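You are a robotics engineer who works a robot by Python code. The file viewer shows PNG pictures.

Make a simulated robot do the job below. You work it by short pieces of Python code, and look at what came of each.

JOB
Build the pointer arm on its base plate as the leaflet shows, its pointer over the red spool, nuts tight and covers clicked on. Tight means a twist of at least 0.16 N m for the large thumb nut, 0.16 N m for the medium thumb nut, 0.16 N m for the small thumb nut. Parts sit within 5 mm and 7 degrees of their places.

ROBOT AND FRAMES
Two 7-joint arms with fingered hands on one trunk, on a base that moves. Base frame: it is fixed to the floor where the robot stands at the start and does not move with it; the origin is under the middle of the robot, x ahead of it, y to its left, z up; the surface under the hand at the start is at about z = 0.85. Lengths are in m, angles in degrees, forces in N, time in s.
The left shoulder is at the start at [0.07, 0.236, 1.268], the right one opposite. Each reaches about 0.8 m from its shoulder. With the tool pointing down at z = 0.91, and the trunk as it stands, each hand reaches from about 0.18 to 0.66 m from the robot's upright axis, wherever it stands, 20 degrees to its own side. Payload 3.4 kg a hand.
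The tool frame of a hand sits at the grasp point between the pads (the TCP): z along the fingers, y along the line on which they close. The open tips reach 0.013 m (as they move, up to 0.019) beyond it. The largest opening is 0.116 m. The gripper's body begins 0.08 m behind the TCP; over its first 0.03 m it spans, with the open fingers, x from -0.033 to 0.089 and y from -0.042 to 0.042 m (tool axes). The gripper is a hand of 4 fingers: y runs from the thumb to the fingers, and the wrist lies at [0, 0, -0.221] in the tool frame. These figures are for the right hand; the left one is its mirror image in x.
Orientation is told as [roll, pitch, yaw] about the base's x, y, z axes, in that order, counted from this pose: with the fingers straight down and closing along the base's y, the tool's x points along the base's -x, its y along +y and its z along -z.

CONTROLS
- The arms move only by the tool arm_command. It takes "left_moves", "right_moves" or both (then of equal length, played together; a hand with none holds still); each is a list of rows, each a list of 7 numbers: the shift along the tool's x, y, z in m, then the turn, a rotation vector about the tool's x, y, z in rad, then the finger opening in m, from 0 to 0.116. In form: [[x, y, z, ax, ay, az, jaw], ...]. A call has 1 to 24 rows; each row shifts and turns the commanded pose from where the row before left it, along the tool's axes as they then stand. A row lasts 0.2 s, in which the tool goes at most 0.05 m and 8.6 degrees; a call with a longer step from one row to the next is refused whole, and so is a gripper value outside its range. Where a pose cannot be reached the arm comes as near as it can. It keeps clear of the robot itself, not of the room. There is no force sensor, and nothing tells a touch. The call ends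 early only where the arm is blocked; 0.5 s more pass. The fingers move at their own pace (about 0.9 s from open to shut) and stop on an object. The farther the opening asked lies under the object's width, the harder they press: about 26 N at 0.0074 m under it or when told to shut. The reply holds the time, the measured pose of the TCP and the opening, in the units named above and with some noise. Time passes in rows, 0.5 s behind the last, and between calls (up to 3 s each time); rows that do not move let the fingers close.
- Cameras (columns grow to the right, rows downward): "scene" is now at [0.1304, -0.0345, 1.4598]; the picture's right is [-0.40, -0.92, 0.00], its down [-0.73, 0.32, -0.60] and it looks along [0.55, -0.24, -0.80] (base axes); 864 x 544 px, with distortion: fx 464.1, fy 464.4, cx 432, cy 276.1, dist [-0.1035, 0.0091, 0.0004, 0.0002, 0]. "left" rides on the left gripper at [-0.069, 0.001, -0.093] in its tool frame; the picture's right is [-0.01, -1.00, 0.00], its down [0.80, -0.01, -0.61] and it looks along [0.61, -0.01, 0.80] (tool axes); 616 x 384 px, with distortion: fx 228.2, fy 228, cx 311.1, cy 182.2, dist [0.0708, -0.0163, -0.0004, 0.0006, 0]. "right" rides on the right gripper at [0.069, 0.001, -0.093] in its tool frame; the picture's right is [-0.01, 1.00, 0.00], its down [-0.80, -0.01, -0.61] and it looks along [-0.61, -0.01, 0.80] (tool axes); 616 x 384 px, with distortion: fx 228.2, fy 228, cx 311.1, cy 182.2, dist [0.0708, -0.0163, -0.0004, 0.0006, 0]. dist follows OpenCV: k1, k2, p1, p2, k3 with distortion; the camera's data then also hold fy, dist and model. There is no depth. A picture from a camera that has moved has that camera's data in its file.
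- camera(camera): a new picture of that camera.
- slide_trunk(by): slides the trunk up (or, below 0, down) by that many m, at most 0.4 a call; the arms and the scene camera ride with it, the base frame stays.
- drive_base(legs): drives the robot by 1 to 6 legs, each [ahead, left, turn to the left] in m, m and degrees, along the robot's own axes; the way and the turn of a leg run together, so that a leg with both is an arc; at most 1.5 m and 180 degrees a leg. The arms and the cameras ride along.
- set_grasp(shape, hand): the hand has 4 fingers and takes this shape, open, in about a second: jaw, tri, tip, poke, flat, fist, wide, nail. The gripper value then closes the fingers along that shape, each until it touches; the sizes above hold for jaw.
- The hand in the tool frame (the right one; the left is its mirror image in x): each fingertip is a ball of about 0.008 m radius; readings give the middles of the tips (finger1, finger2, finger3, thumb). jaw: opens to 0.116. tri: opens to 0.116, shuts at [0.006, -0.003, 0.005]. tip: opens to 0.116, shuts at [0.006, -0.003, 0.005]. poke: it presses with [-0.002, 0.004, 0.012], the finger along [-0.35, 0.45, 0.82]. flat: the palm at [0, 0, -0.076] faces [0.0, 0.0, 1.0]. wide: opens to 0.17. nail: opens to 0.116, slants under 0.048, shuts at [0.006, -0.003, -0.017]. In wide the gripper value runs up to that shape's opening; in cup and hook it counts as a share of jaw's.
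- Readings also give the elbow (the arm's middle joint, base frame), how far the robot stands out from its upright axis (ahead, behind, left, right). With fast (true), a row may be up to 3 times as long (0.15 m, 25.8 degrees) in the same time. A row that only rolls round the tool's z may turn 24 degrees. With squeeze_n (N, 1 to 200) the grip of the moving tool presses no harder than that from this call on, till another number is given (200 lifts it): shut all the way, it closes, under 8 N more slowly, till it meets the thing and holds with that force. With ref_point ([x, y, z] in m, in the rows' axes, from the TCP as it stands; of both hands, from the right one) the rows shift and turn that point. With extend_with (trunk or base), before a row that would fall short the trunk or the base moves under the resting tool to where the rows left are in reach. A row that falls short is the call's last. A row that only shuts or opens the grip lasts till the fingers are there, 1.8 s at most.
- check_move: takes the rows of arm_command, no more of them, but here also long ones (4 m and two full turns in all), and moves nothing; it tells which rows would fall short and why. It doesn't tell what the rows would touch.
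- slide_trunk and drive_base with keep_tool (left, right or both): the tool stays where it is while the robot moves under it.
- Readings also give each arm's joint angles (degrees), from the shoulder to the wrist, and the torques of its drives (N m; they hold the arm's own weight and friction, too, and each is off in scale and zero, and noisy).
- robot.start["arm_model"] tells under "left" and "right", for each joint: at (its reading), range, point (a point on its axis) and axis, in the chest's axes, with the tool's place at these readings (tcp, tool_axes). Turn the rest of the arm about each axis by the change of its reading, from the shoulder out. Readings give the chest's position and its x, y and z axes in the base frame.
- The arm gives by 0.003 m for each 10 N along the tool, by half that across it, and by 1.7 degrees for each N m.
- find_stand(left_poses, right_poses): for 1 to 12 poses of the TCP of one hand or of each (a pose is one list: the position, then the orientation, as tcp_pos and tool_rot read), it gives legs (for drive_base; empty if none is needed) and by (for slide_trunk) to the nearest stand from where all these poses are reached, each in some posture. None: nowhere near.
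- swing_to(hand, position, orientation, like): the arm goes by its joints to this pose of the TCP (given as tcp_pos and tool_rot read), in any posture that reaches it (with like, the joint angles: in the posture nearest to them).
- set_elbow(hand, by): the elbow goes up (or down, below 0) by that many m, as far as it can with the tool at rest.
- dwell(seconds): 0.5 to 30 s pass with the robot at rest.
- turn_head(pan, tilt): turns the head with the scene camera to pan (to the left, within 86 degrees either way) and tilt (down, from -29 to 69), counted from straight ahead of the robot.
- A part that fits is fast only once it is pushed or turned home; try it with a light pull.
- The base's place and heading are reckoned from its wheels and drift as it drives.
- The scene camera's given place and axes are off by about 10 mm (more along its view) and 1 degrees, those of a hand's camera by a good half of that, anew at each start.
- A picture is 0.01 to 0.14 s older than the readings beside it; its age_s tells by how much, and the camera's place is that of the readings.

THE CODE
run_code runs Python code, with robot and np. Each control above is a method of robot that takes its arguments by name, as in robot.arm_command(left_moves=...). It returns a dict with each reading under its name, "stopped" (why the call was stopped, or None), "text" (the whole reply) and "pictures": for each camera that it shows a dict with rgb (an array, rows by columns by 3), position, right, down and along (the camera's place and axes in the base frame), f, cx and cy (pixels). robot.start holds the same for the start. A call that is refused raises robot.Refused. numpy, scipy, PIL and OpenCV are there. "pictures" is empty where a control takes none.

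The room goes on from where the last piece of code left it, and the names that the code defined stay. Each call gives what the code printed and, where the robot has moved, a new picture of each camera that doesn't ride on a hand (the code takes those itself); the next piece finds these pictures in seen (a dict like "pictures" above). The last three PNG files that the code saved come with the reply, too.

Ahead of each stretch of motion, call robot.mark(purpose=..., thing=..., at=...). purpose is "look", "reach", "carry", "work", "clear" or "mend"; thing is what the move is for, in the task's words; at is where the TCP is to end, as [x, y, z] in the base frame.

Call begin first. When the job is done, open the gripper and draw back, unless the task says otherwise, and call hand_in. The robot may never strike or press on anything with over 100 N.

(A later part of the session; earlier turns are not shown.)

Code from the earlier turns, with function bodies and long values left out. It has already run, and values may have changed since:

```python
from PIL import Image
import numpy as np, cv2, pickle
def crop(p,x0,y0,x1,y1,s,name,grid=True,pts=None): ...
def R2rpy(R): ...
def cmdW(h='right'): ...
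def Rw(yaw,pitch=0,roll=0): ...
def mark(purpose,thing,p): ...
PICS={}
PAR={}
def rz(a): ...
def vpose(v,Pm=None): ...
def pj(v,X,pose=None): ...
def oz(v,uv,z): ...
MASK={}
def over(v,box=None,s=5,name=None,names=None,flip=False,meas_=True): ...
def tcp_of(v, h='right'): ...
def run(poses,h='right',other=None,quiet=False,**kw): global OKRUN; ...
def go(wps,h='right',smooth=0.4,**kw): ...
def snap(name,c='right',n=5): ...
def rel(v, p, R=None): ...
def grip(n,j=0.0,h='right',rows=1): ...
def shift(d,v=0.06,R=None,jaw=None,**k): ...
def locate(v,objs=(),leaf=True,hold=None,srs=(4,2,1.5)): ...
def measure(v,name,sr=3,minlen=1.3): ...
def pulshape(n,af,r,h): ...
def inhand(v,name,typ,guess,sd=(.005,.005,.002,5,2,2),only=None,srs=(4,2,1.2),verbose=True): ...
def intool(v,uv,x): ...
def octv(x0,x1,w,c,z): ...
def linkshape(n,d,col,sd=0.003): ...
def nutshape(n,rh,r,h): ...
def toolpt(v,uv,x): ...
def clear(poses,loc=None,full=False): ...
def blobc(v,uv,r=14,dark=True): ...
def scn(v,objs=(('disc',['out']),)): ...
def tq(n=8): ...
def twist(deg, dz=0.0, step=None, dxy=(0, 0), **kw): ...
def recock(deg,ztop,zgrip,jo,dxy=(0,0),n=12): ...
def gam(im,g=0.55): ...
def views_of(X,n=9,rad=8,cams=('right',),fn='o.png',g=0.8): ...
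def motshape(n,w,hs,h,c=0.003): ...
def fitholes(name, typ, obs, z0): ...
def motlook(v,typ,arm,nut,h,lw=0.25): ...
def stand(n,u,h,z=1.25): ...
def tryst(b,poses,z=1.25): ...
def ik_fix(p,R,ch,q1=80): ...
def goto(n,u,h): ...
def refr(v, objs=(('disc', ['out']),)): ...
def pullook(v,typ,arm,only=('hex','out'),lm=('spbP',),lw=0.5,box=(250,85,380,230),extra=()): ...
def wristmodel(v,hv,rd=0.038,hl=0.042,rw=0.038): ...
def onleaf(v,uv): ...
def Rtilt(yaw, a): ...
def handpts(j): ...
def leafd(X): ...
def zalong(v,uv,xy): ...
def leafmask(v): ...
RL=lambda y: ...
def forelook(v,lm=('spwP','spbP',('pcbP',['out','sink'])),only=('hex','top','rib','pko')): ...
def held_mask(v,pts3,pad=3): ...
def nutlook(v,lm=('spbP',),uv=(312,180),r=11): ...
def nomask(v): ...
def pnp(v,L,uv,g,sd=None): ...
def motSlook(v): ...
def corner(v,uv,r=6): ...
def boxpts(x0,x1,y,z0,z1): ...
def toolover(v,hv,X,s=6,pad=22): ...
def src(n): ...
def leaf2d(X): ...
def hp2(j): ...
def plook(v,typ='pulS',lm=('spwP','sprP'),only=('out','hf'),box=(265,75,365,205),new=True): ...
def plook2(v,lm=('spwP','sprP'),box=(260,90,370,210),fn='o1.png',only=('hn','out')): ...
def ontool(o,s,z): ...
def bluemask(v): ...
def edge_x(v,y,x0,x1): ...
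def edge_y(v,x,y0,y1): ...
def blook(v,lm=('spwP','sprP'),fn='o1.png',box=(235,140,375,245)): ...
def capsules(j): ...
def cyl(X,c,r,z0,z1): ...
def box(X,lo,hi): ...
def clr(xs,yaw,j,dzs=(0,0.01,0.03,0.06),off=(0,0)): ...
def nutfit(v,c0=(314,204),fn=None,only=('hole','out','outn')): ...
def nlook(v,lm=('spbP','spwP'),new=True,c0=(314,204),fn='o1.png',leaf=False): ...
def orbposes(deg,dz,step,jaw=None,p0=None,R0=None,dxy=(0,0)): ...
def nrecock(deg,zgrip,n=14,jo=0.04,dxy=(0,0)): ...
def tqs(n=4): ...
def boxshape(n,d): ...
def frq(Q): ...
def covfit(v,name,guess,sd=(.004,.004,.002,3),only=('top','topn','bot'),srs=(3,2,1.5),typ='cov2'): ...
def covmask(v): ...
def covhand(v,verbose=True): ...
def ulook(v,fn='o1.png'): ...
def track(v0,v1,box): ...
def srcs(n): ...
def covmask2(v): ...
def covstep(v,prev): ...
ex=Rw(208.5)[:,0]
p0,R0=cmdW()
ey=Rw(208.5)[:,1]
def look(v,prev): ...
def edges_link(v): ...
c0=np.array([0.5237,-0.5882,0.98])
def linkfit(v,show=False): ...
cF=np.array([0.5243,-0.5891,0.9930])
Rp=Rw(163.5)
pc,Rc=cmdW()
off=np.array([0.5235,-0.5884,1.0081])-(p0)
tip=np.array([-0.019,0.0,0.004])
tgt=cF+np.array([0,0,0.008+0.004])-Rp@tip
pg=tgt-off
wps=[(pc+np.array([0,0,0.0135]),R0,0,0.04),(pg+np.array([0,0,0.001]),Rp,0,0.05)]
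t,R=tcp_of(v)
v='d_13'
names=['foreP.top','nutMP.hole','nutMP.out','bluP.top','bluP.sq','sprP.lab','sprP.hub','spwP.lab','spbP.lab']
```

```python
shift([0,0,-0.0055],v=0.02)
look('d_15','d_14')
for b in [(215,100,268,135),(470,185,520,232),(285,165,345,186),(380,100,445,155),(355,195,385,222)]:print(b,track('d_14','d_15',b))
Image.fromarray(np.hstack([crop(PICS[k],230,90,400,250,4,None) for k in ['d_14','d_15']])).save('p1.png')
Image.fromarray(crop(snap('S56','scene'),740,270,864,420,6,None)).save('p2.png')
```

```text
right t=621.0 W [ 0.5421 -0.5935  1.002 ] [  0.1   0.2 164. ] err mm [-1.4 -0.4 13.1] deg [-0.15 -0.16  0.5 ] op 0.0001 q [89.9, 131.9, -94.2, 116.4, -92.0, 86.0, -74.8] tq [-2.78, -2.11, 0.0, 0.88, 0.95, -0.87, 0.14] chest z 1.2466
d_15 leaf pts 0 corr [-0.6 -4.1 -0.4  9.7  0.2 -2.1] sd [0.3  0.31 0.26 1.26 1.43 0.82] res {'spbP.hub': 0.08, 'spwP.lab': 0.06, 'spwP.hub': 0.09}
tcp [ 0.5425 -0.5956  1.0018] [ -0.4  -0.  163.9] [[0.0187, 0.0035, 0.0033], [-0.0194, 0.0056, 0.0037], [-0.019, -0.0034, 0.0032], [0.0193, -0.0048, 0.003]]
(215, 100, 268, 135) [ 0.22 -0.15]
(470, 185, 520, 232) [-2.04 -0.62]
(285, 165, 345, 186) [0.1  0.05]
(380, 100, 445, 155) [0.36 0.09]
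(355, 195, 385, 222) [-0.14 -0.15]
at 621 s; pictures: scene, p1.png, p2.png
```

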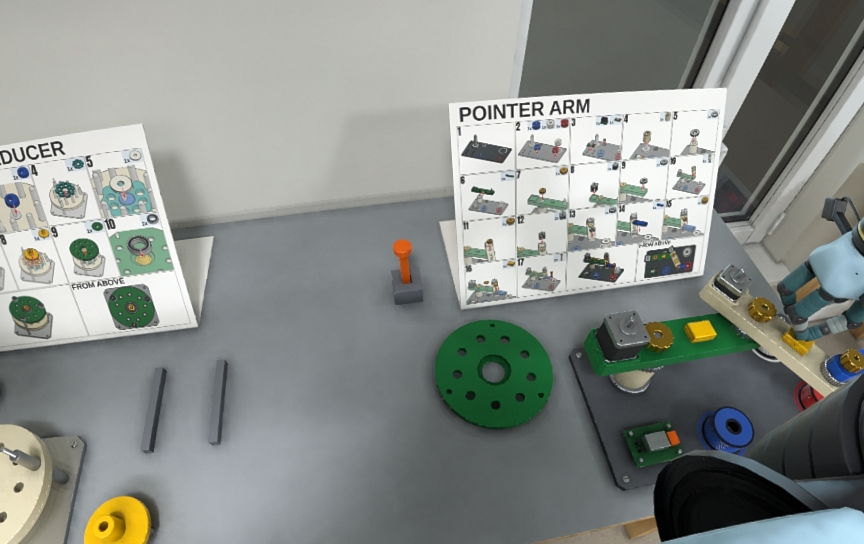

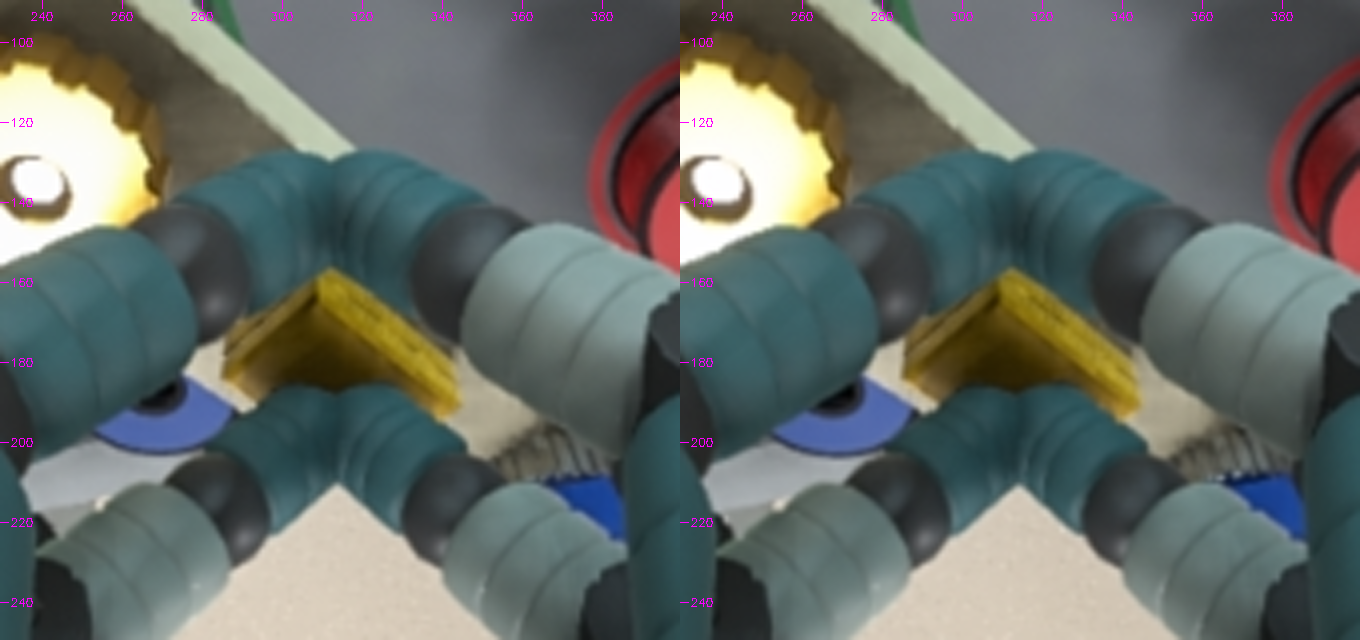

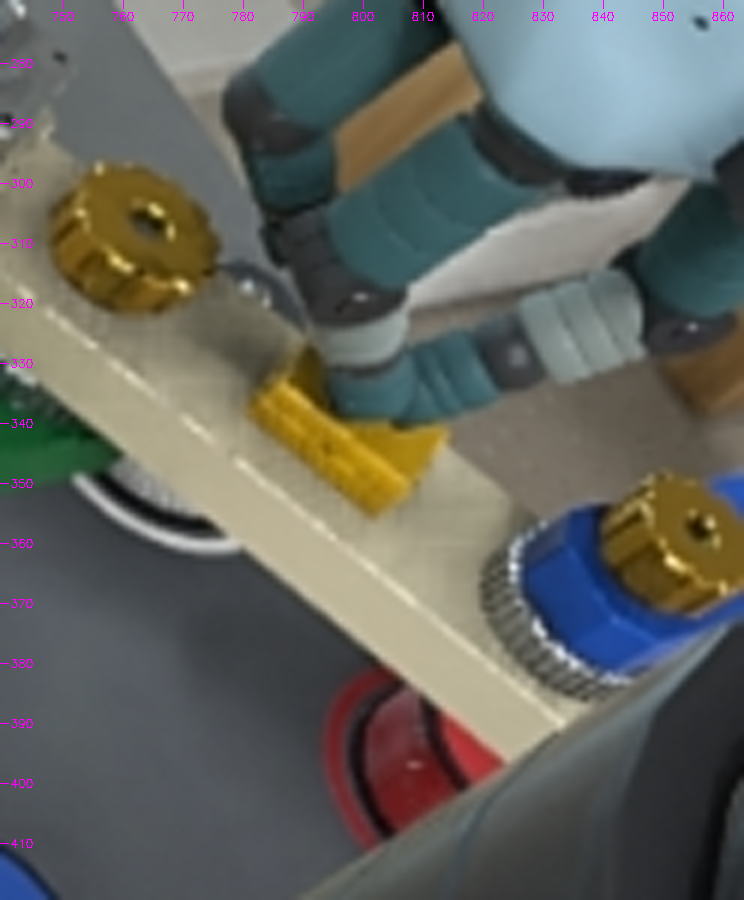

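```python
pc,Rc=cmdW()
Rq=Rw(210.3);exq=Rq[:,0]
cF=np.array([0.5250,-0.5905,0.9925])
ph=cF-exq*0.0088+np.array([0,0,0.018])-off
mark('reach','second cover, for the pull test',cF-exq*0.0088+np.array([0,0,0.002]))
go([(pc+np.array([0,0,0.018]),Rc,0,0.05),(ph+np.array([0,0,0.002]),Rq,0.034,0.06),(ph,Rq,0.034,0.04)],smooth=0.2)
look('d_16','d_10');v='d_16'
m=MASK[v].copy();m[110:190,286:340]=False;MASK[v]=m
covfit(v,'cF',[*cF,210.5],sd=(.003,.003,.001,3))
linkfit(v)
Image.fromarray(over(v,[230,20,400,280],4,None,['cF.top','cF.topn','cF.bot','foreP.top','nutMP.hole','bluP.top'])).save('o1.png')
Image.fromarray(crop(snap('S57','scene'),740,270,864,420,6,None)).save('o2.png')
k='S57';print(k,'motS',track('S48',k,(715,265,752,298)),'nutM',track('S48',k,(748,298,777,324)),'nutS',track('S48',k,(838,350,854,374)),'red',track('S48',k,(790,388,812,410)))
```

```text
right t=623.2 W [ 0.5172 -0.595   1.0102] [   0.2    0.5 -149.5] err mm [-0.9 -2.   4.8] deg [ 0.08 -0.53  0.2 ] op 0.0341 q [90.6, 138.1, -93.6, 120.2, -91.9, 86.9, -123.7] tq [-2.5, 0.14, 5.88, -0.03, 0.14, 0.01, 0.05] chest z 1.2498
d_16 leaf pts 0 corr [ 0.5 -4.7  1.1  6.3 -1.5 -2.6] sd [0.33 0.35 0.15 1.31 1.41 0.59] res {'spbP.lab': 0.13, 'spbP.hub': 0.21, 'spwP.lab': 0.18, 'spwP.hub': 0.06}
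tcp [ 0.5182 -0.596   1.0102] [  -0.1    0.8 -149.6] [[0.0188, 0.0247, 0.0055], [-0.0189, 0.0257, 0.0043], [-0.0194, -0.0249, 0.0049], [0.0187, -0.0249, 0.0052]]
d_16 cF [  0.5253  -0.5906   0.9912 209.1399] sd [0.0002 0.0001 0.0003 0.3186] tool [ 8.6 -1.1 19.1] tcp [ 0.5182 -0.596   1.0102] [  -0.1    0.8 -149.6]
d_16 dz near rib 1.48 near elbow 2.38 lat 1.65 0.75 tcp [ 0.5182 -0.596   1.0102] tq3 5.88
S57 motS [-0.13  0.11] nutM [ 0.77 -0.21] nutS [ 2.05 -2.05] red [ 0.69 -0.35]
at 623 s; pictures: scene, o1.png, o2.png
```

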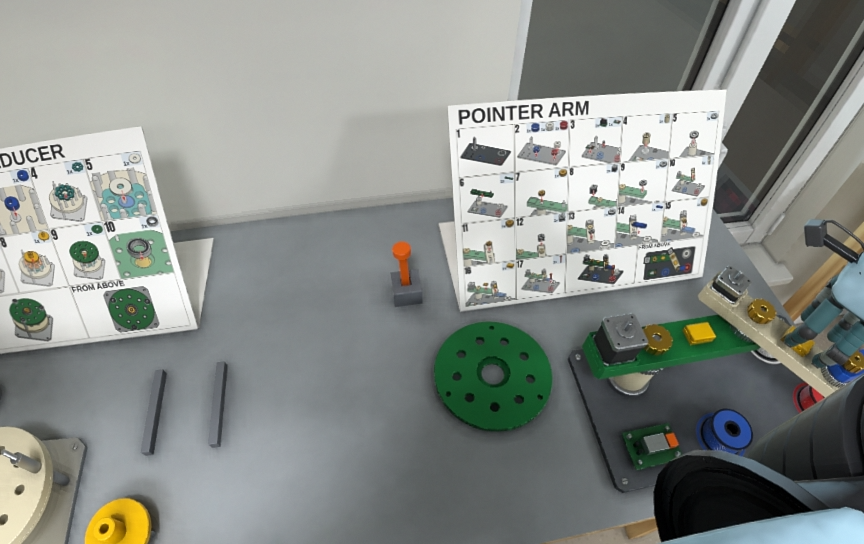

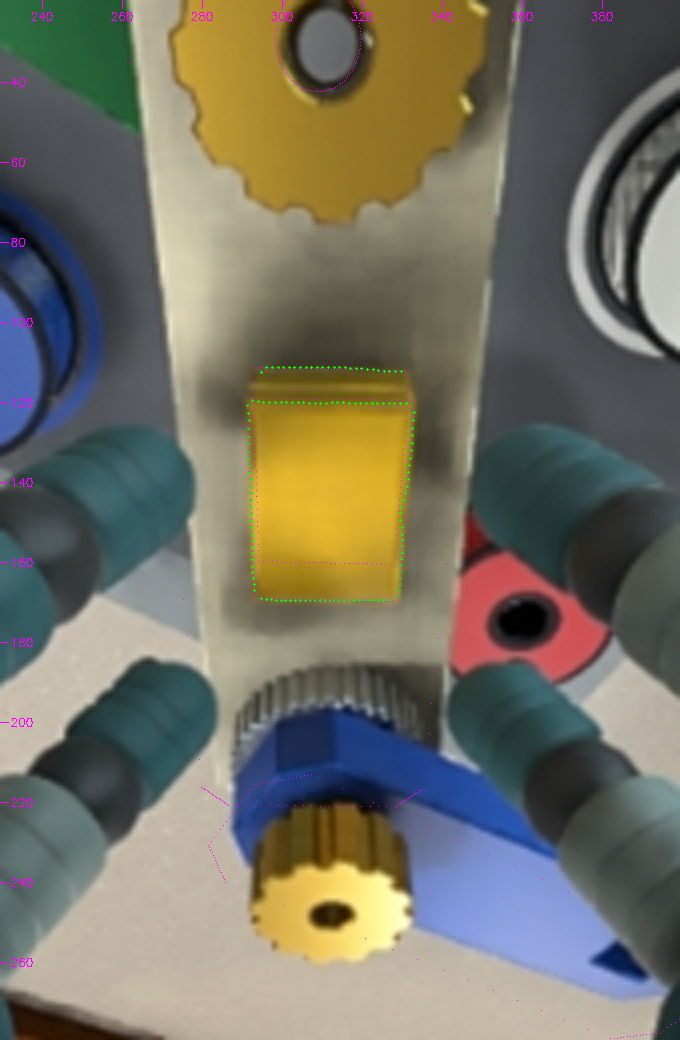

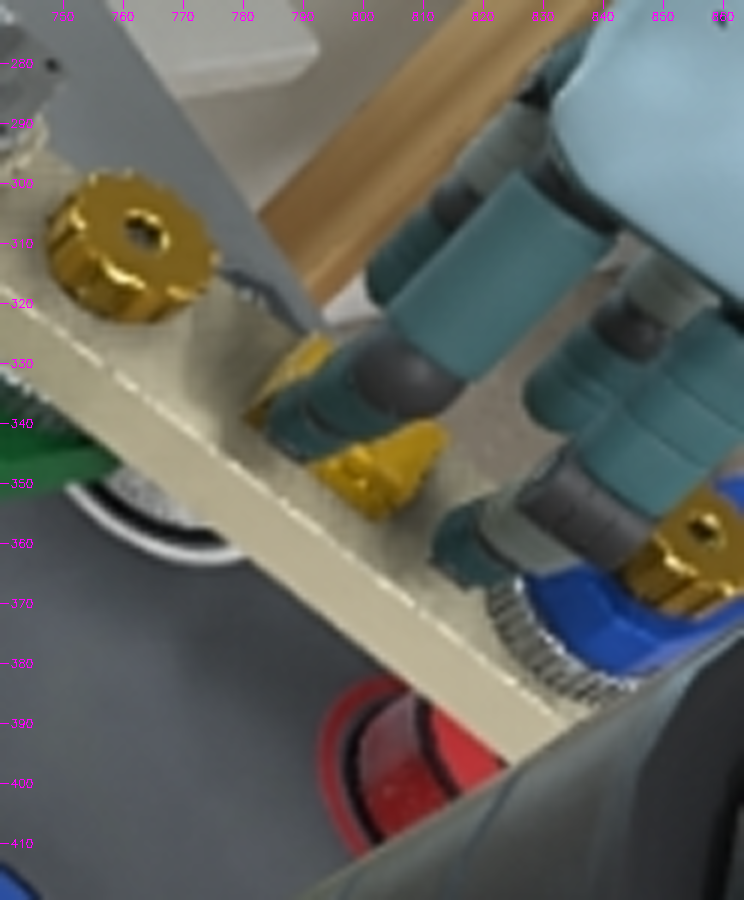

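```python
t,Rt=tcp_of('d_16');Rq=Rw(209.0);exq,eyq=Rq[:,0],Rq[:,1]
want=np.array([0.5253,-0.5906,0.9935])-eyq*0.0013-exq*0.0088+eyq*0.0007
p,R=rel('d_16',want,Rq);print((p-cmdW()[0])*1000,R2rpy(R))
go([(p+np.array([0,0,0.008]),R,0.032,0.04),(p,R,0.030,0.03)],smooth=0.2)
grip(24)
look('d_17','d_16');v='d_17';linkfit(v)
Image.fromarray(over(v,[250,40,380,260],4,None,['foreP.top','nutMP.hole'],meas_=False)).save('p1.png')
k='S58';Image.fromarray(crop(snap(k,'scene'),740,270,864,420,6,None)).save('p2.png')
print(k,'motS',track('S48',k,(715,265,752,298)),'nutM',track('S48',k,(748,298,777,324)),'nutS',track('S48',k,(838,350,854,374)),'red',track('S48',k,(790,388,812,410)))
```

```text
[ -0.8479   1.6823 -16.6518] [   0.122    -0.8097 -151.1132]
right t=624.7 W [ 0.5168 -0.5928  0.9948] [   0.3   -0.3 -150.9] err mm [-0.5 -1.5  6. ] deg [ 0.09 -0.53  0.21] op 0.03 q [89.8, 137.6, -95.7, 120.5, -93.2, 85.0, -121.4] tq [-2.28, 0.44, 6.24, 0.08, 0.17, 0.13, 0.1] chest z 1.2468
right t=625.8 W [ 0.5167 -0.5926  0.9949] [   0.2   -0.2 -150.9] err mm [-0.5 -1.2  6.1] deg [ 0.23 -0.57  0.21] op 0.0171 q [89.8, 137.6, -95.7, 120.5, -93.2, 85.0, -121.4] tq [-1.99, -0.67, 6.02, -0.26, 0.03, 0.05, 0.09] chest z 1.2468
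 tips [[0.0186, 0.0214, 0.0033], [-0.0191, 0.0099, 0.0043], [-0.019, -0.0111, 0.0039], [0.0189, -0.0185, 0.0042]]
d_17 leaf pts 0 corr [ 0.3 -4.3  0.1  7.1 -1.4 -1.2] sd [0.3  0.33 0.14 1.28 1.4  0.58] res {'spbP.lab': 0.15, 'spbP.hub': 0.2, 'spwP.lab': 0.17, 'spwP.hub': 0.08}
tcp [ 0.5172 -0.5934  0.9941] [  -0.1    0.1 -151. ] [[0.0186, 0.0214, 0.0033], [-0.0191, 0.0099, 0.0043], [-0.019, -0.0111, 0.0039], [0.0189, -0.0185, 0.0042]]
d_17 dz near rib 1.44 near elbow 1.94 lat 1.59 0.74 tcp [ 0.5172 -0.5934  0.9941] tq3 6.02
S58 motS [ 1.05 -1.88] nutM [ 2.22 -2.19] nutS [ 3.95 -3.9 ] red [ 2.19 -1.05]
at 626 s; pictures: scene, p1.png, p2.png
```

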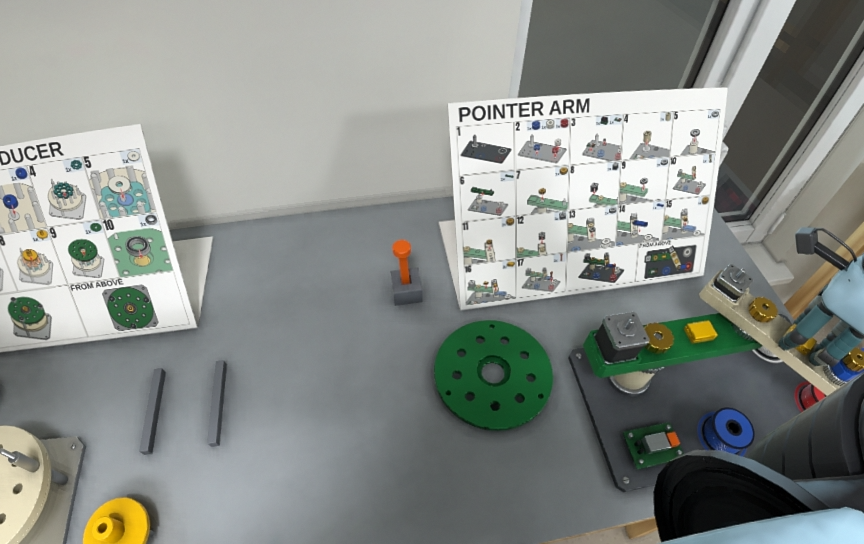

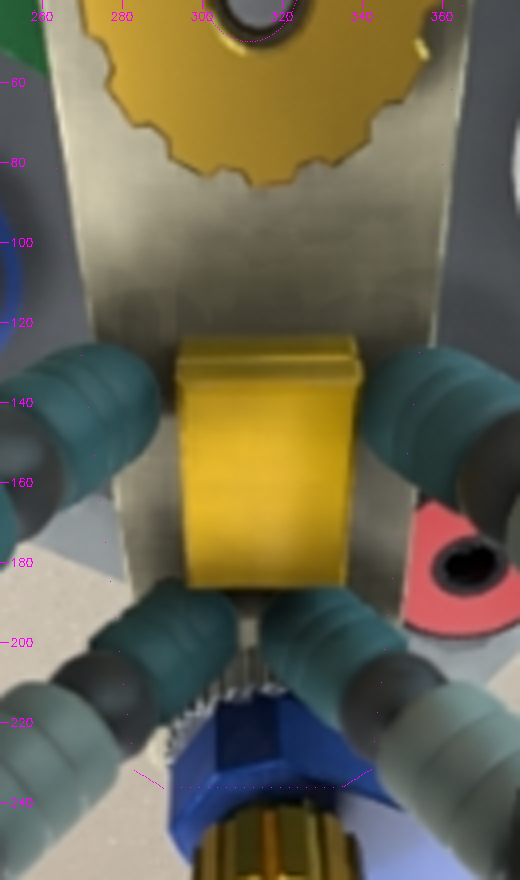

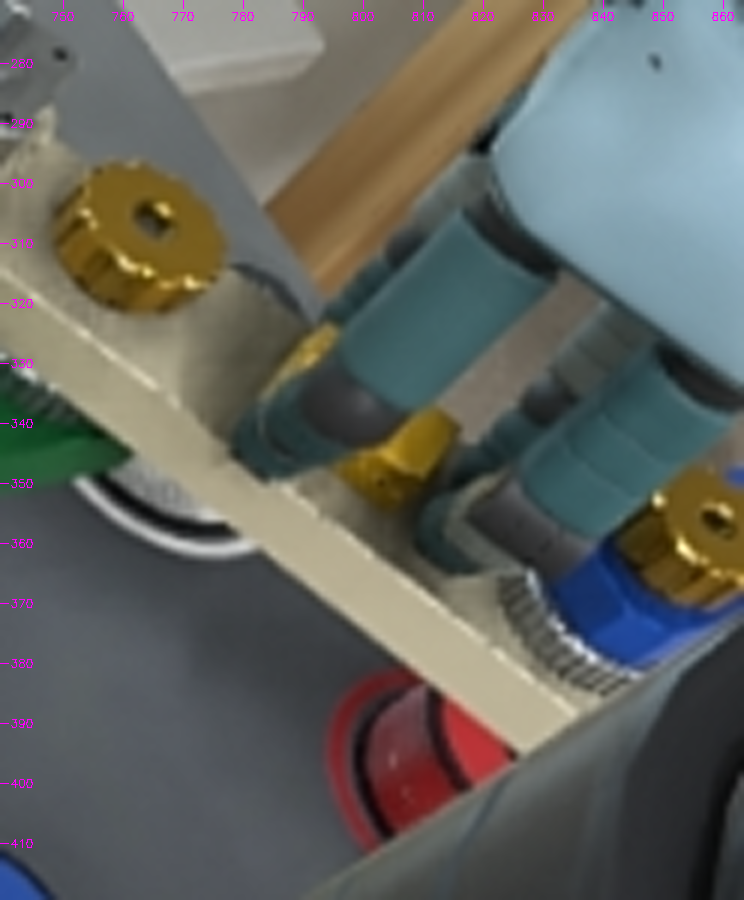

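```python
pc,Rc=cmdW()
run([(pc+eyq*0.0007,Rc,0),(pc+eyq*0.0014,Rc,0),(pc+eyq*0.0014,Rc,0),(pc+eyq*0.0014,Rc,0)])
look('d_18','d_17');v='d_18';linkfit(v)
Image.fromarray(over(v,[250,40,380,260],4,None,['foreP.top','nutMP.hole'],meas_=False)).save('o1.png')
k='S59';snap(k,'scene')
def trk(k):print(k,'motS',track('S48',k,(715,265,752,298)),'nutM',track('S48',k,(748,298,777,324)),'nutS',track('S48',k,(838,350,854,374)),'red',track('S48',k,(790,388,812,410)))
trk(k)
```

```text
right t=626.8 W [ 0.5171 -0.5922  0.9942] [  -0.1   -0.2 -150.6] err mm [-0.8  0.4  5.4] deg [ 0.49 -0.42  0.51] op 0.0139 q [89.8, 137.4, -95.7, 120.1, -92.8, 85.1, -121.9] tq [-2.14, -0.11, 6.65, -1.35, -0.66, -0.16, 0.19] chest z 1.2455
d_18 leaf pts 0 corr [-0.8 -3.9 -0.1  7.6 -1.2 -1.3] sd [0.3  0.33 0.14 1.28 1.4  0.58] res {'spbP.lab': 0.14, 'spbP.hub': 0.21, 'spwP.lab': 0.16, 'spwP.hub': 0.09}
tcp [ 0.5172 -0.5932  0.9939] [  -0.4    0.1 -150.7] [[0.0188, 0.0181, 0.0025], [-0.0192, 0.0034, 0.0039], [-0.0187, -0.005, 0.0028], [0.0186, -0.0179, 0.0056]]
d_18 dz near rib 1.80 near elbow 2.11 lat 1.61 1.06 tcp [ 0.5172 -0.5932  0.9939] tq3 6.65
S59 motS [ 1.64 -0.91] nutM [ 1.81 -2.56] nutS [ 3.98 -4.77] red [ 2.27 -1.  ]
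at 629 s; pictures: scene, o1.png
```

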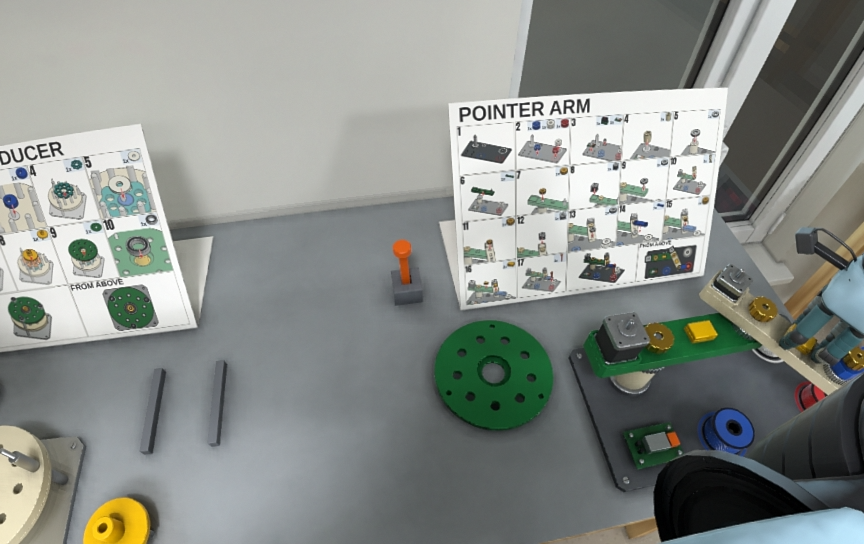

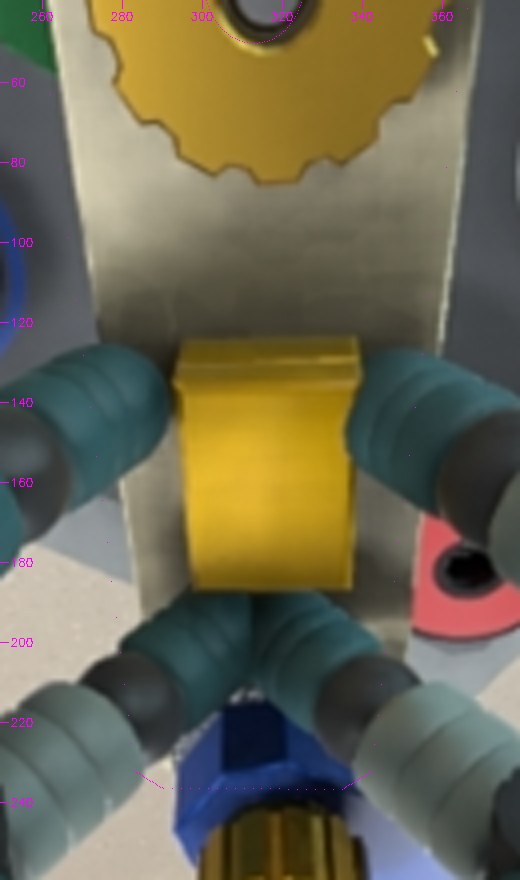

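```python
pc,Rc=cmdW();uz=np.array([0,0,1.])
run([(pc+eyq*0.001+uz*0.0002,Rc,0),(pc+eyq*0.002+uz*0.0004,Rc,0),(pc+eyq*0.002+uz*0.0004,Rc,0),(pc+eyq*0.002+uz*0.0004,Rc,0)])
look('d_19','d_18');v='d_19';linkfit(v)
Image.fromarray(over(v,[250,40,380,260],4,None,['foreP.top','nutMP.hole'],meas_=False)).save('p1.png')
k='S60';snap(k,'scene');trk(k)
```

```text
right t=631.9 W [ 0.517  -0.5937  0.9955] [   0.3   -0.2 -150.8] err mm [-1.9  0.6  6.3] deg [ 0.14 -0.62  0.31] op 0.0135 q [89.8, 137.2, -95.6, 119.8, -93.0, 85.0, -121.8] tq [-2.14, -0.35, 6.48, -0.86, -0.36, -0.02, 0.17] chest z 1.2455
d_19 leaf pts 0 corr [ 0.3 -4.2  0.2  7.5 -1.7 -0.7] sd [0.3  0.33 0.14 1.28 1.4  0.58] res {'spbP.lab': 0.16, 'spbP.hub': 0.23, 'spwP.lab': 0.1, 'spwP.hub': 0.08}
tcp [ 0.5188 -0.5956  0.9946] [  -0.3    0.1 -150.9] [[0.0193, 0.0159, 0.0032], [-0.0191, 0.0029, 0.0027], [-0.0196, -0.0048, 0.0031], [0.0189, -0.0153, 0.0034]]
d_19 dz near rib -5.88 near elbow 1.96 lat 0.10 1.47 tcp [ 0.5188 -0.5956  0.9946] tq3 6.48
S60 motS [ 1.45 -1.46] nutM [ 1.66 -2.71] nutS [ 4.2  -5.89] red [ 2.23 -1.07]
at 632 s; pictures: scene, p1.png
```

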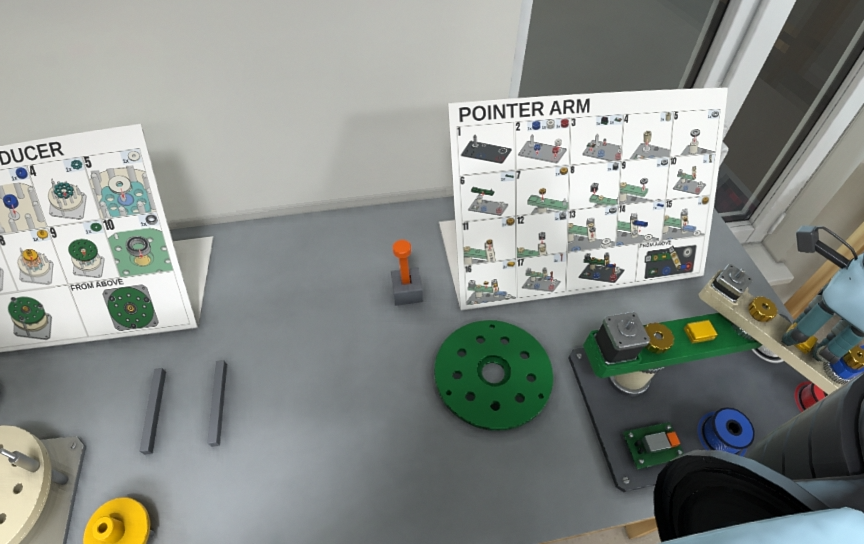

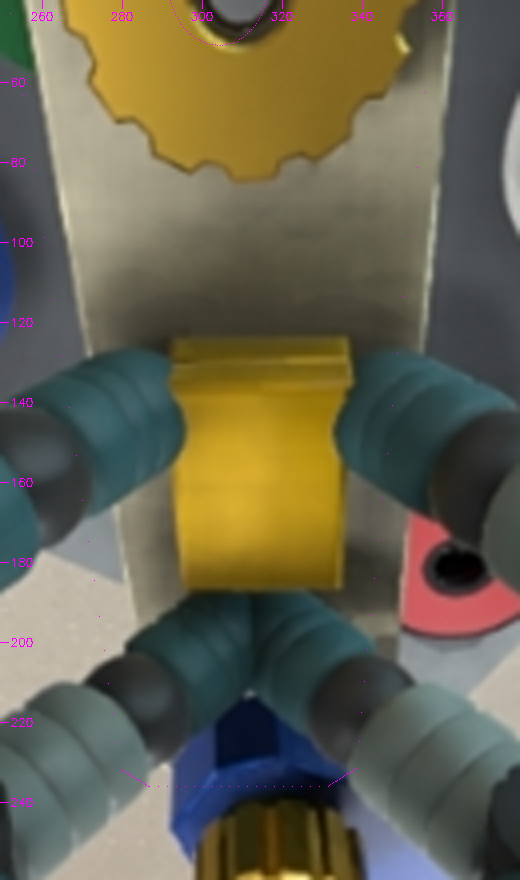

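```python
def linkfit2(v,l0,l1):
    # l0,l1: guessed side offsets at the rib and at the elbow
    g=PICS[v]['rgb'].astype(float).sum(2);from scipy.ndimage import map_coordinates as mc
    res=[]
    for s in np.arange(0.014,0.075,0.003):
        e=[];lg=l0+(l1-l0)*s/0.055
        for sg in (-1,1):
            q=pj(v,c0+ex*s+ey*(sg*0.022+lg))[0]
            if q[1]<3 or q[1]>122:break
            xs=q[0]+np.arange(-5,5.01,0.25);pr=np.mean([mc(g,[np.full_like(xs,q[1]+k),xs-sg*k*0.09],order=3) for k in (-1,0,1)],0);d=np.gradient(pr)*(-sg)
            i=np.argmax(d[2:-2])+2;x=xs[i]+0.25*(d[i-1]-d[i+1])/2/(d[i-1]+d[i+1]-2*d[i])
            e.append((oz(v,(x,q[1]),0.98)-c0)@ey)
        if len(e)==2:res.append((s,e[1]-e[0],(e[0]+e[1])/2))
    res=np.array(res);o,C=vpose(v);dz=(o[2]-0.98)*(1-0.0434/res[:,1]);ok=np.abs(dz-np.median(dz))<0.0015
    k=np.polyfit(res[ok,0],res[ok,2],1)
    print(v,'dz %.2f'%(np.median(dz[ok&(res[:,0]<0.04)])*1000),'lat rib %.2f elbow %.2f wrist %.2f'%tuple(np.polyval(k,[0,0.055,-0.0566])*1000),'yaw %.2f'%(28.5-np.degrees(k[0])),'tcp',tcp_of(v)[0].round(4),'tq',PICS[v]['read']['right_joint torques'])
for v,l in [('d_1',0),('d_2',0),('d_4',0),('d_9',0),('d_10',.001),('d_16',.002),('d_17',.002),('d_18',.002),('d_19',.003)]:linkfit2(v,l,l*.3)
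for n in ['sprP','spwP','spbP']:print(n,PAR['o_'+n].round(4))
```

```text
d_1 dz 2.48 lat rib -0.02 elbow -0.26 wrist 0.23 yaw 28.75 tcp [ 0.5171 -0.5945  1.0319] tq [-2.52, 0.12, 5.9, -0.12, 0.11, -0.02, 0.13]
d_2 dz 1.64 lat rib 0.42 elbow 0.22 wrist 0.63 yaw 28.71 tcp [ 0.5166 -0.5929  1.0046] tq [-2.32, 0.24, 5.84, -0.39, 0.07, -0.01, 0.05]
d_4 dz 1.24 lat rib 0.41 elbow 0.40 wrist 0.42 yaw 28.51 tcp [ 0.5167 -0.5933  0.9939] tq [-2.07, -1.11, 5.36, 0.06, 0.33, -0.16, 0.09]
d_9 dz 1.35 lat rib 0.73 elbow 0.52 wrist 0.94 yaw 28.71 tcp [ 0.5171 -0.5936  0.9932] tq [-1.56, 0.22, 6.0, -0.15, 0.09, 0.01, 0.05]
d_10 dz 1.30 lat rib 1.81 elbow 0.66 wrist 3.00 yaw 29.70 tcp [ 0.5235 -0.5884  1.0081] tq [-1.62, -0.23, 6.09, -0.51, -0.15, 0.01, 0.08]
d_16 dz 1.54 lat rib 2.49 elbow 0.61 wrist 4.43 yaw 30.46 tcp [ 0.5182 -0.596   1.0102] tq [-2.5, 0.14, 5.88, -0.03, 0.14, 0.01, 0.05]
d_17 dz 1.13 lat rib 2.60 elbow 0.63 wrist 4.62 yaw 30.55 tcp [ 0.5172 -0.5934  0.9941] tq [-1.99, -0.67, 6.02, -0.26, 0.03, 0.05, 0.09]
d_18 dz 1.76 lat rib 3.40 elbow 0.88 wrist 5.98 yaw 31.12 tcp [ 0.5172 -0.5932  0.9939] tq [-2.14, -0.11, 6.65, -1.35, -0.66, -0.16, 0.19]
d_19 dz 1.59 lat rib 4.47 elbow 1.53 wrist 7.50 yaw 31.57 tcp [ 0.5188 -0.5956  0.9946] tq [-2.14, -0.35, 6.48, -0.86, -0.36, -0.02, 0.17]
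sprP [ 0.4748 -0.6855  0.8884 -0.    ]
spwP [ 0.5813 -0.6663  0.8883 -0.    ]
spbP [ 0.4651 -0.5154  0.8883  0.    ]
at 632 s; pictures: none, as the robot has not moved
```

```python
pc,Rc=cmdW()
E=np.array([0.572,-0.562,0]);t,_=tcp_of('d_19');pin=t+exq*0.019
Rr=rz(-2.4);dp=(Rr@((t-pin)*[1,1,0])-(t-pin)*[1,1,0])-eyq*0.0037
mark('mend','forearm: turn it back to its place',pc+dp+off)
go([(pc+dp,Rr@Rc,0,0.008)],smooth=0.2)
look('d_20','d_19');v='d_20';linkfit2(v,.001,.0003)
Image.fromarray(over(v,[250,40,380,260],4,None,['foreP.top','nutMP.hole'],meas_=False)).save('o1.png')
k='S61';snap(k,'scene');trk(k)
```

```text
right t=633.1 W [ 0.5157 -0.5903  0.9946] [   0.2   -0.3 -153.2] err mm [-1.   0.1  5.4] deg [ 0.16 -0.49  0.31] op 0.0134 q [89.4, 137.6, -95.5, 120.9, -93.0, 84.8, -118.8] tq [-2.28, -0.21, 5.47, 0.33, 0.36, -0.04, 0.12] chest z 1.246
d_20 leaf pts 0 corr [ 0.1 -5.3  0.   7.7 -1.7  1.1] sd [0.3  0.33 0.14 1.28 1.4  0.57] res {'spbP.lab': 0.17, 'spbP.hub': 0.21, 'spwP.lab': 0.13, 'spwP.hub': 0.07}
tcp [ 0.517  -0.5925  0.9943] [  -0.2    0.  -153.3] [[0.0185, 0.0173, 0.0034], [-0.0191, 0.0029, 0.0027], [-0.0196, -0.0048, 0.0031], [0.0189, -0.0153, 0.0034]]
d_20 dz 1.45 lat rib 1.64 elbow 0.86 wrist 2.44 yaw 29.31 tcp [ 0.517  -0.5925  0.9943] tq [-2.28, -0.21, 5.47, 0.33, 0.36, -0.04, 0.12]
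S61 motS [ 1.53 -1.69] nutM [ 1.95 -1.99] nutS [ 2.78 -2.74] red [ 2.26 -2.11]
at 633 s; pictures: scene, o1.png
```

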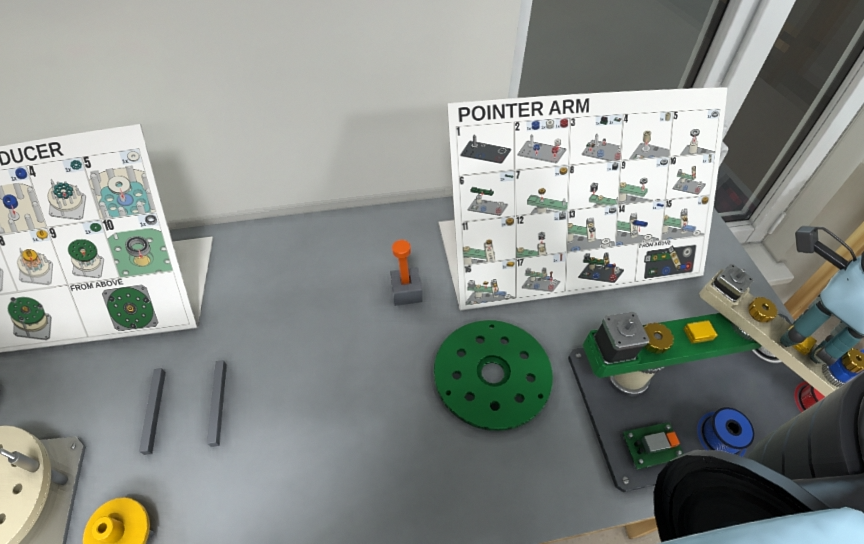

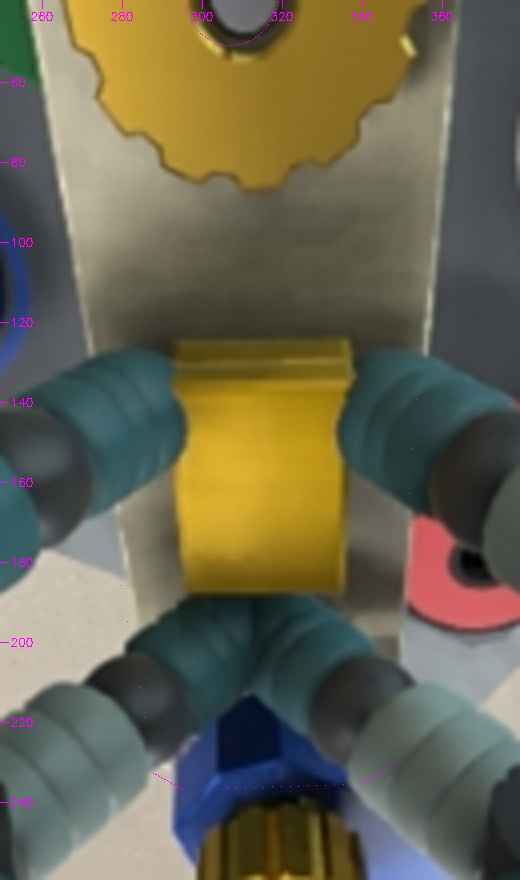

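```python
pc,Rc=cmdW()
mark('work','light pull on the second cover',pc+off+uz*0.002)
go([(pc-eyq*0.0003+uz*0.0024,Rc,0,0.008)],smooth=0.2)
look('d_21','d_20');v='d_21';linkfit2(v,.001,.0003)
for b in [(275,45,350,90),(297,232,340,262),(292,118,340,140),(292,175,340,186),(370,30,460,120)]:print(b,track('d_20','d_21',b))
Image.fromarray(np.hstack([crop(PICS[k],250,40,380,260,4,None) for k in ['d_20','d_21']])).save('p1.png')
k='S62';snap(k,'scene');trk(k)
```

```text
right t=633.9 W [ 0.5162 -0.59    0.9947] [   0.2   -0.3 -153.2] err mm [-0.4  0.1  3.1] deg [ 0.16 -0.49  0.31] op 0.0134 q [89.4, 137.7, -95.3, 120.9, -92.8, 85.0, -118.9] tq [-2.38, 0.13, 6.27, 0.35, 0.34, 0.09, 0.07] chest z 1.2459
d_21 leaf pts 0 corr [ 0.4 -3.2  0.9  7.8 -2.1 -1.2] sd [0.3  0.33 0.14 1.27 1.4  0.57] res {'spbP.lab': 0.12, 'spbP.hub': 0.21, 'spwP.lab': 0.14, 'spwP.hub': 0.08}
tcp [ 0.5164 -0.5925  0.9953] [  -0.3    0.1 -153.3] [[0.0185, 0.0173, 0.0034], [-0.0191, 0.0029, 0.0027], [-0.0196, -0.0048, 0.0031], [0.0189, -0.0153, 0.0034]]
d_21 dz 1.37 lat rib 1.42 elbow 0.78 wrist 2.08 yaw 29.16 tcp [ 0.5164 -0.5925  0.9953] tq [-2.38, 0.13, 6.27, 0.35, 0.34, 0.09, 0.07]
(275, 45, 350, 90) [ 0.57 -1.06]
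(297, 232, 340, 262) [-0.29 -1.32]
(292, 118, 340, 140) [-0.   -0.03]
(292, 175, 340, 186) [-0.05 -0.98]
(370, 30, 460, 120) [ 0.25 -0.8 ]
S62 motS [ 1.82 -1.82] nutM [ 2.03 -1.97] nutS [ 2.9 -2.5] red [ 2.22 -2.  ]
at 634 s; pictures: scene, p1.png
```

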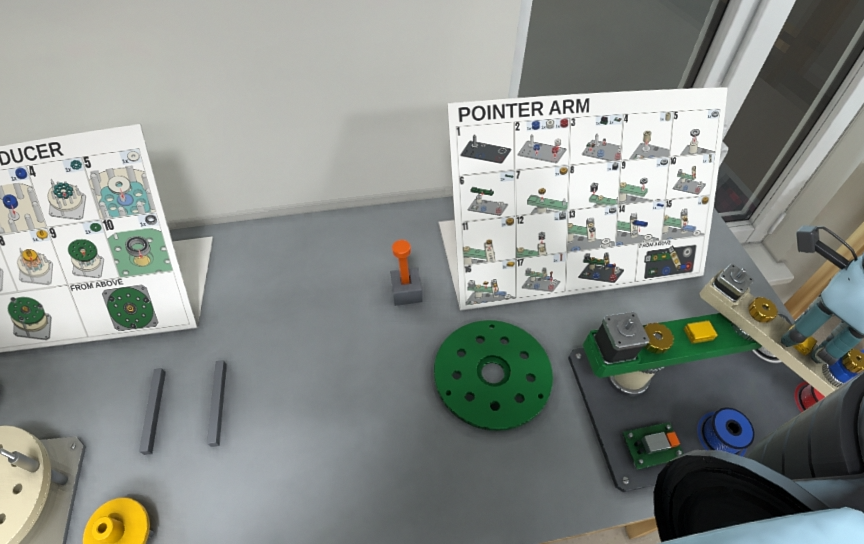

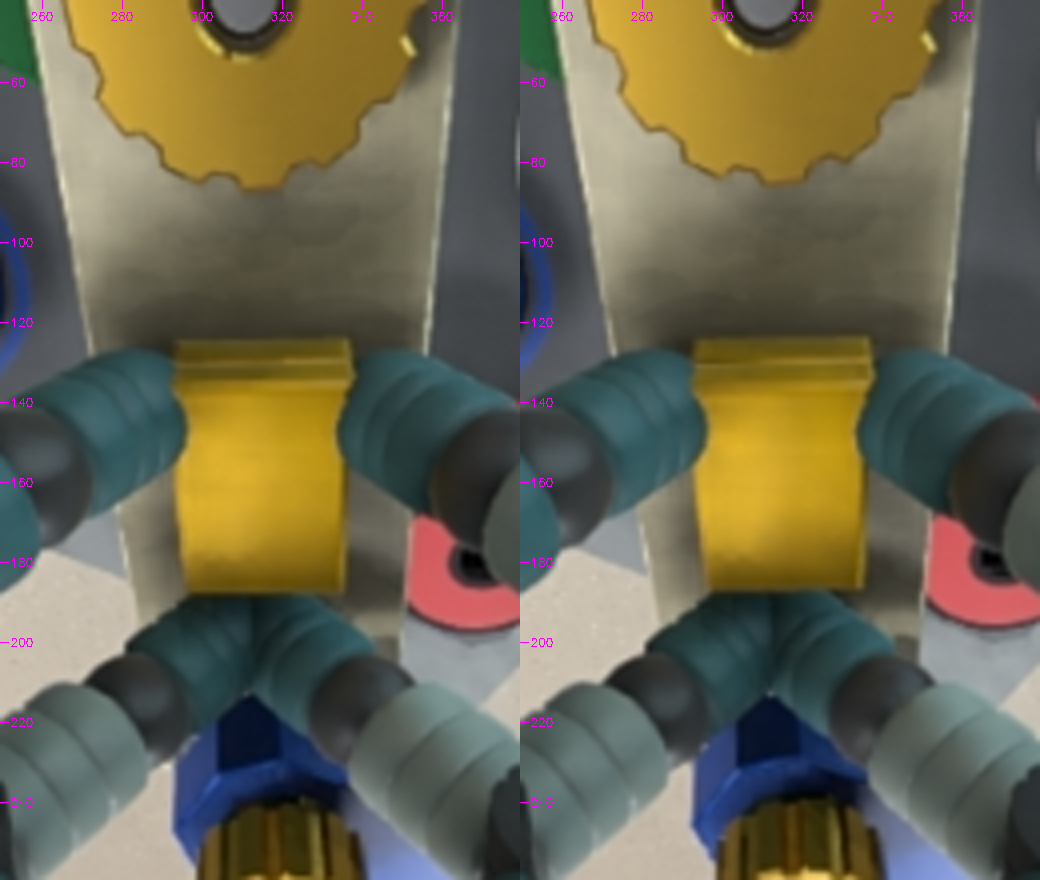

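```python
pc,Rc=cmdW()
go([(pc+uz*0.0016,Rc,0,0.008)],smooth=0.2)
look('d_22','d_21');v='d_22';linkfit2(v,.001,.0003)
for b in [(275,45,350,90),(297,232,340,262),(292,118,340,140),(292,175,340,186),(370,30,460,120)]:print(b,track('d_21','d_22',b))
Image.fromarray(np.hstack([crop(PICS[k],250,40,380,260,4,None) for k in ['d_21','d_22']])).save('o1.png')
k='S63';snap(k,'scene');trk(k)
```

```text
right t=634.6 W [ 0.5163 -0.5909  0.9987] [   0.2   -0.3 -153.2] err mm [-0.3 -0.8  5.5] deg [ 0.16 -0.49  0.31] op 0.0134 q [89.3, 137.7, -94.8, 120.9, -92.6, 85.4, -118.9] tq [-2.2, -0.49, 6.34, -0.41, 0.15, 0.13, 0.09] chest z 1.246
d_22 leaf pts 0 corr [ 0.6 -3.7  0.3  7.9 -2.3 -1.5] sd [0.31 0.33 0.14 1.28 1.4  0.58] res {'spbP.lab': 0.15, 'spbP.hub': 0.16, 'spwP.lab': 0.16, 'spwP.hub': 0.09}
tcp [ 0.5164 -0.5924  0.998 ] [  -0.2    0.1 -153.3] [[0.0185, 0.0173, 0.0034], [-0.0191, 0.0029, 0.0027], [-0.0196, -0.0048, 0.0031], [0.0189, -0.0153, 0.0034]]
d_22 dz 1.62 lat rib 1.16 elbow 0.52 wrist 1.82 yaw 29.17 tcp [ 0.5164 -0.5924  0.998 ] tq [-2.2, -0.49, 6.34, -0.41, 0.15, 0.13, 0.09]
(275, 45, 350, 90) [-0.07 -0.48]
(297, 232, 340, 262) [ 0.11 -3.88]
(292, 118, 340, 140) [-0.08 -0.05]
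(292, 175, 340, 186) [-0.34 -0.29]
(370, 30, 460, 120) [-1.12 -0.71]
S63 motS [ 1.85 -1.8 ] nutM [ 2.16 -1.92] nutS [ 3.04 -2.63] red [ 2.31 -2.07]
at 635 s; pictures: scene, o1.png
```

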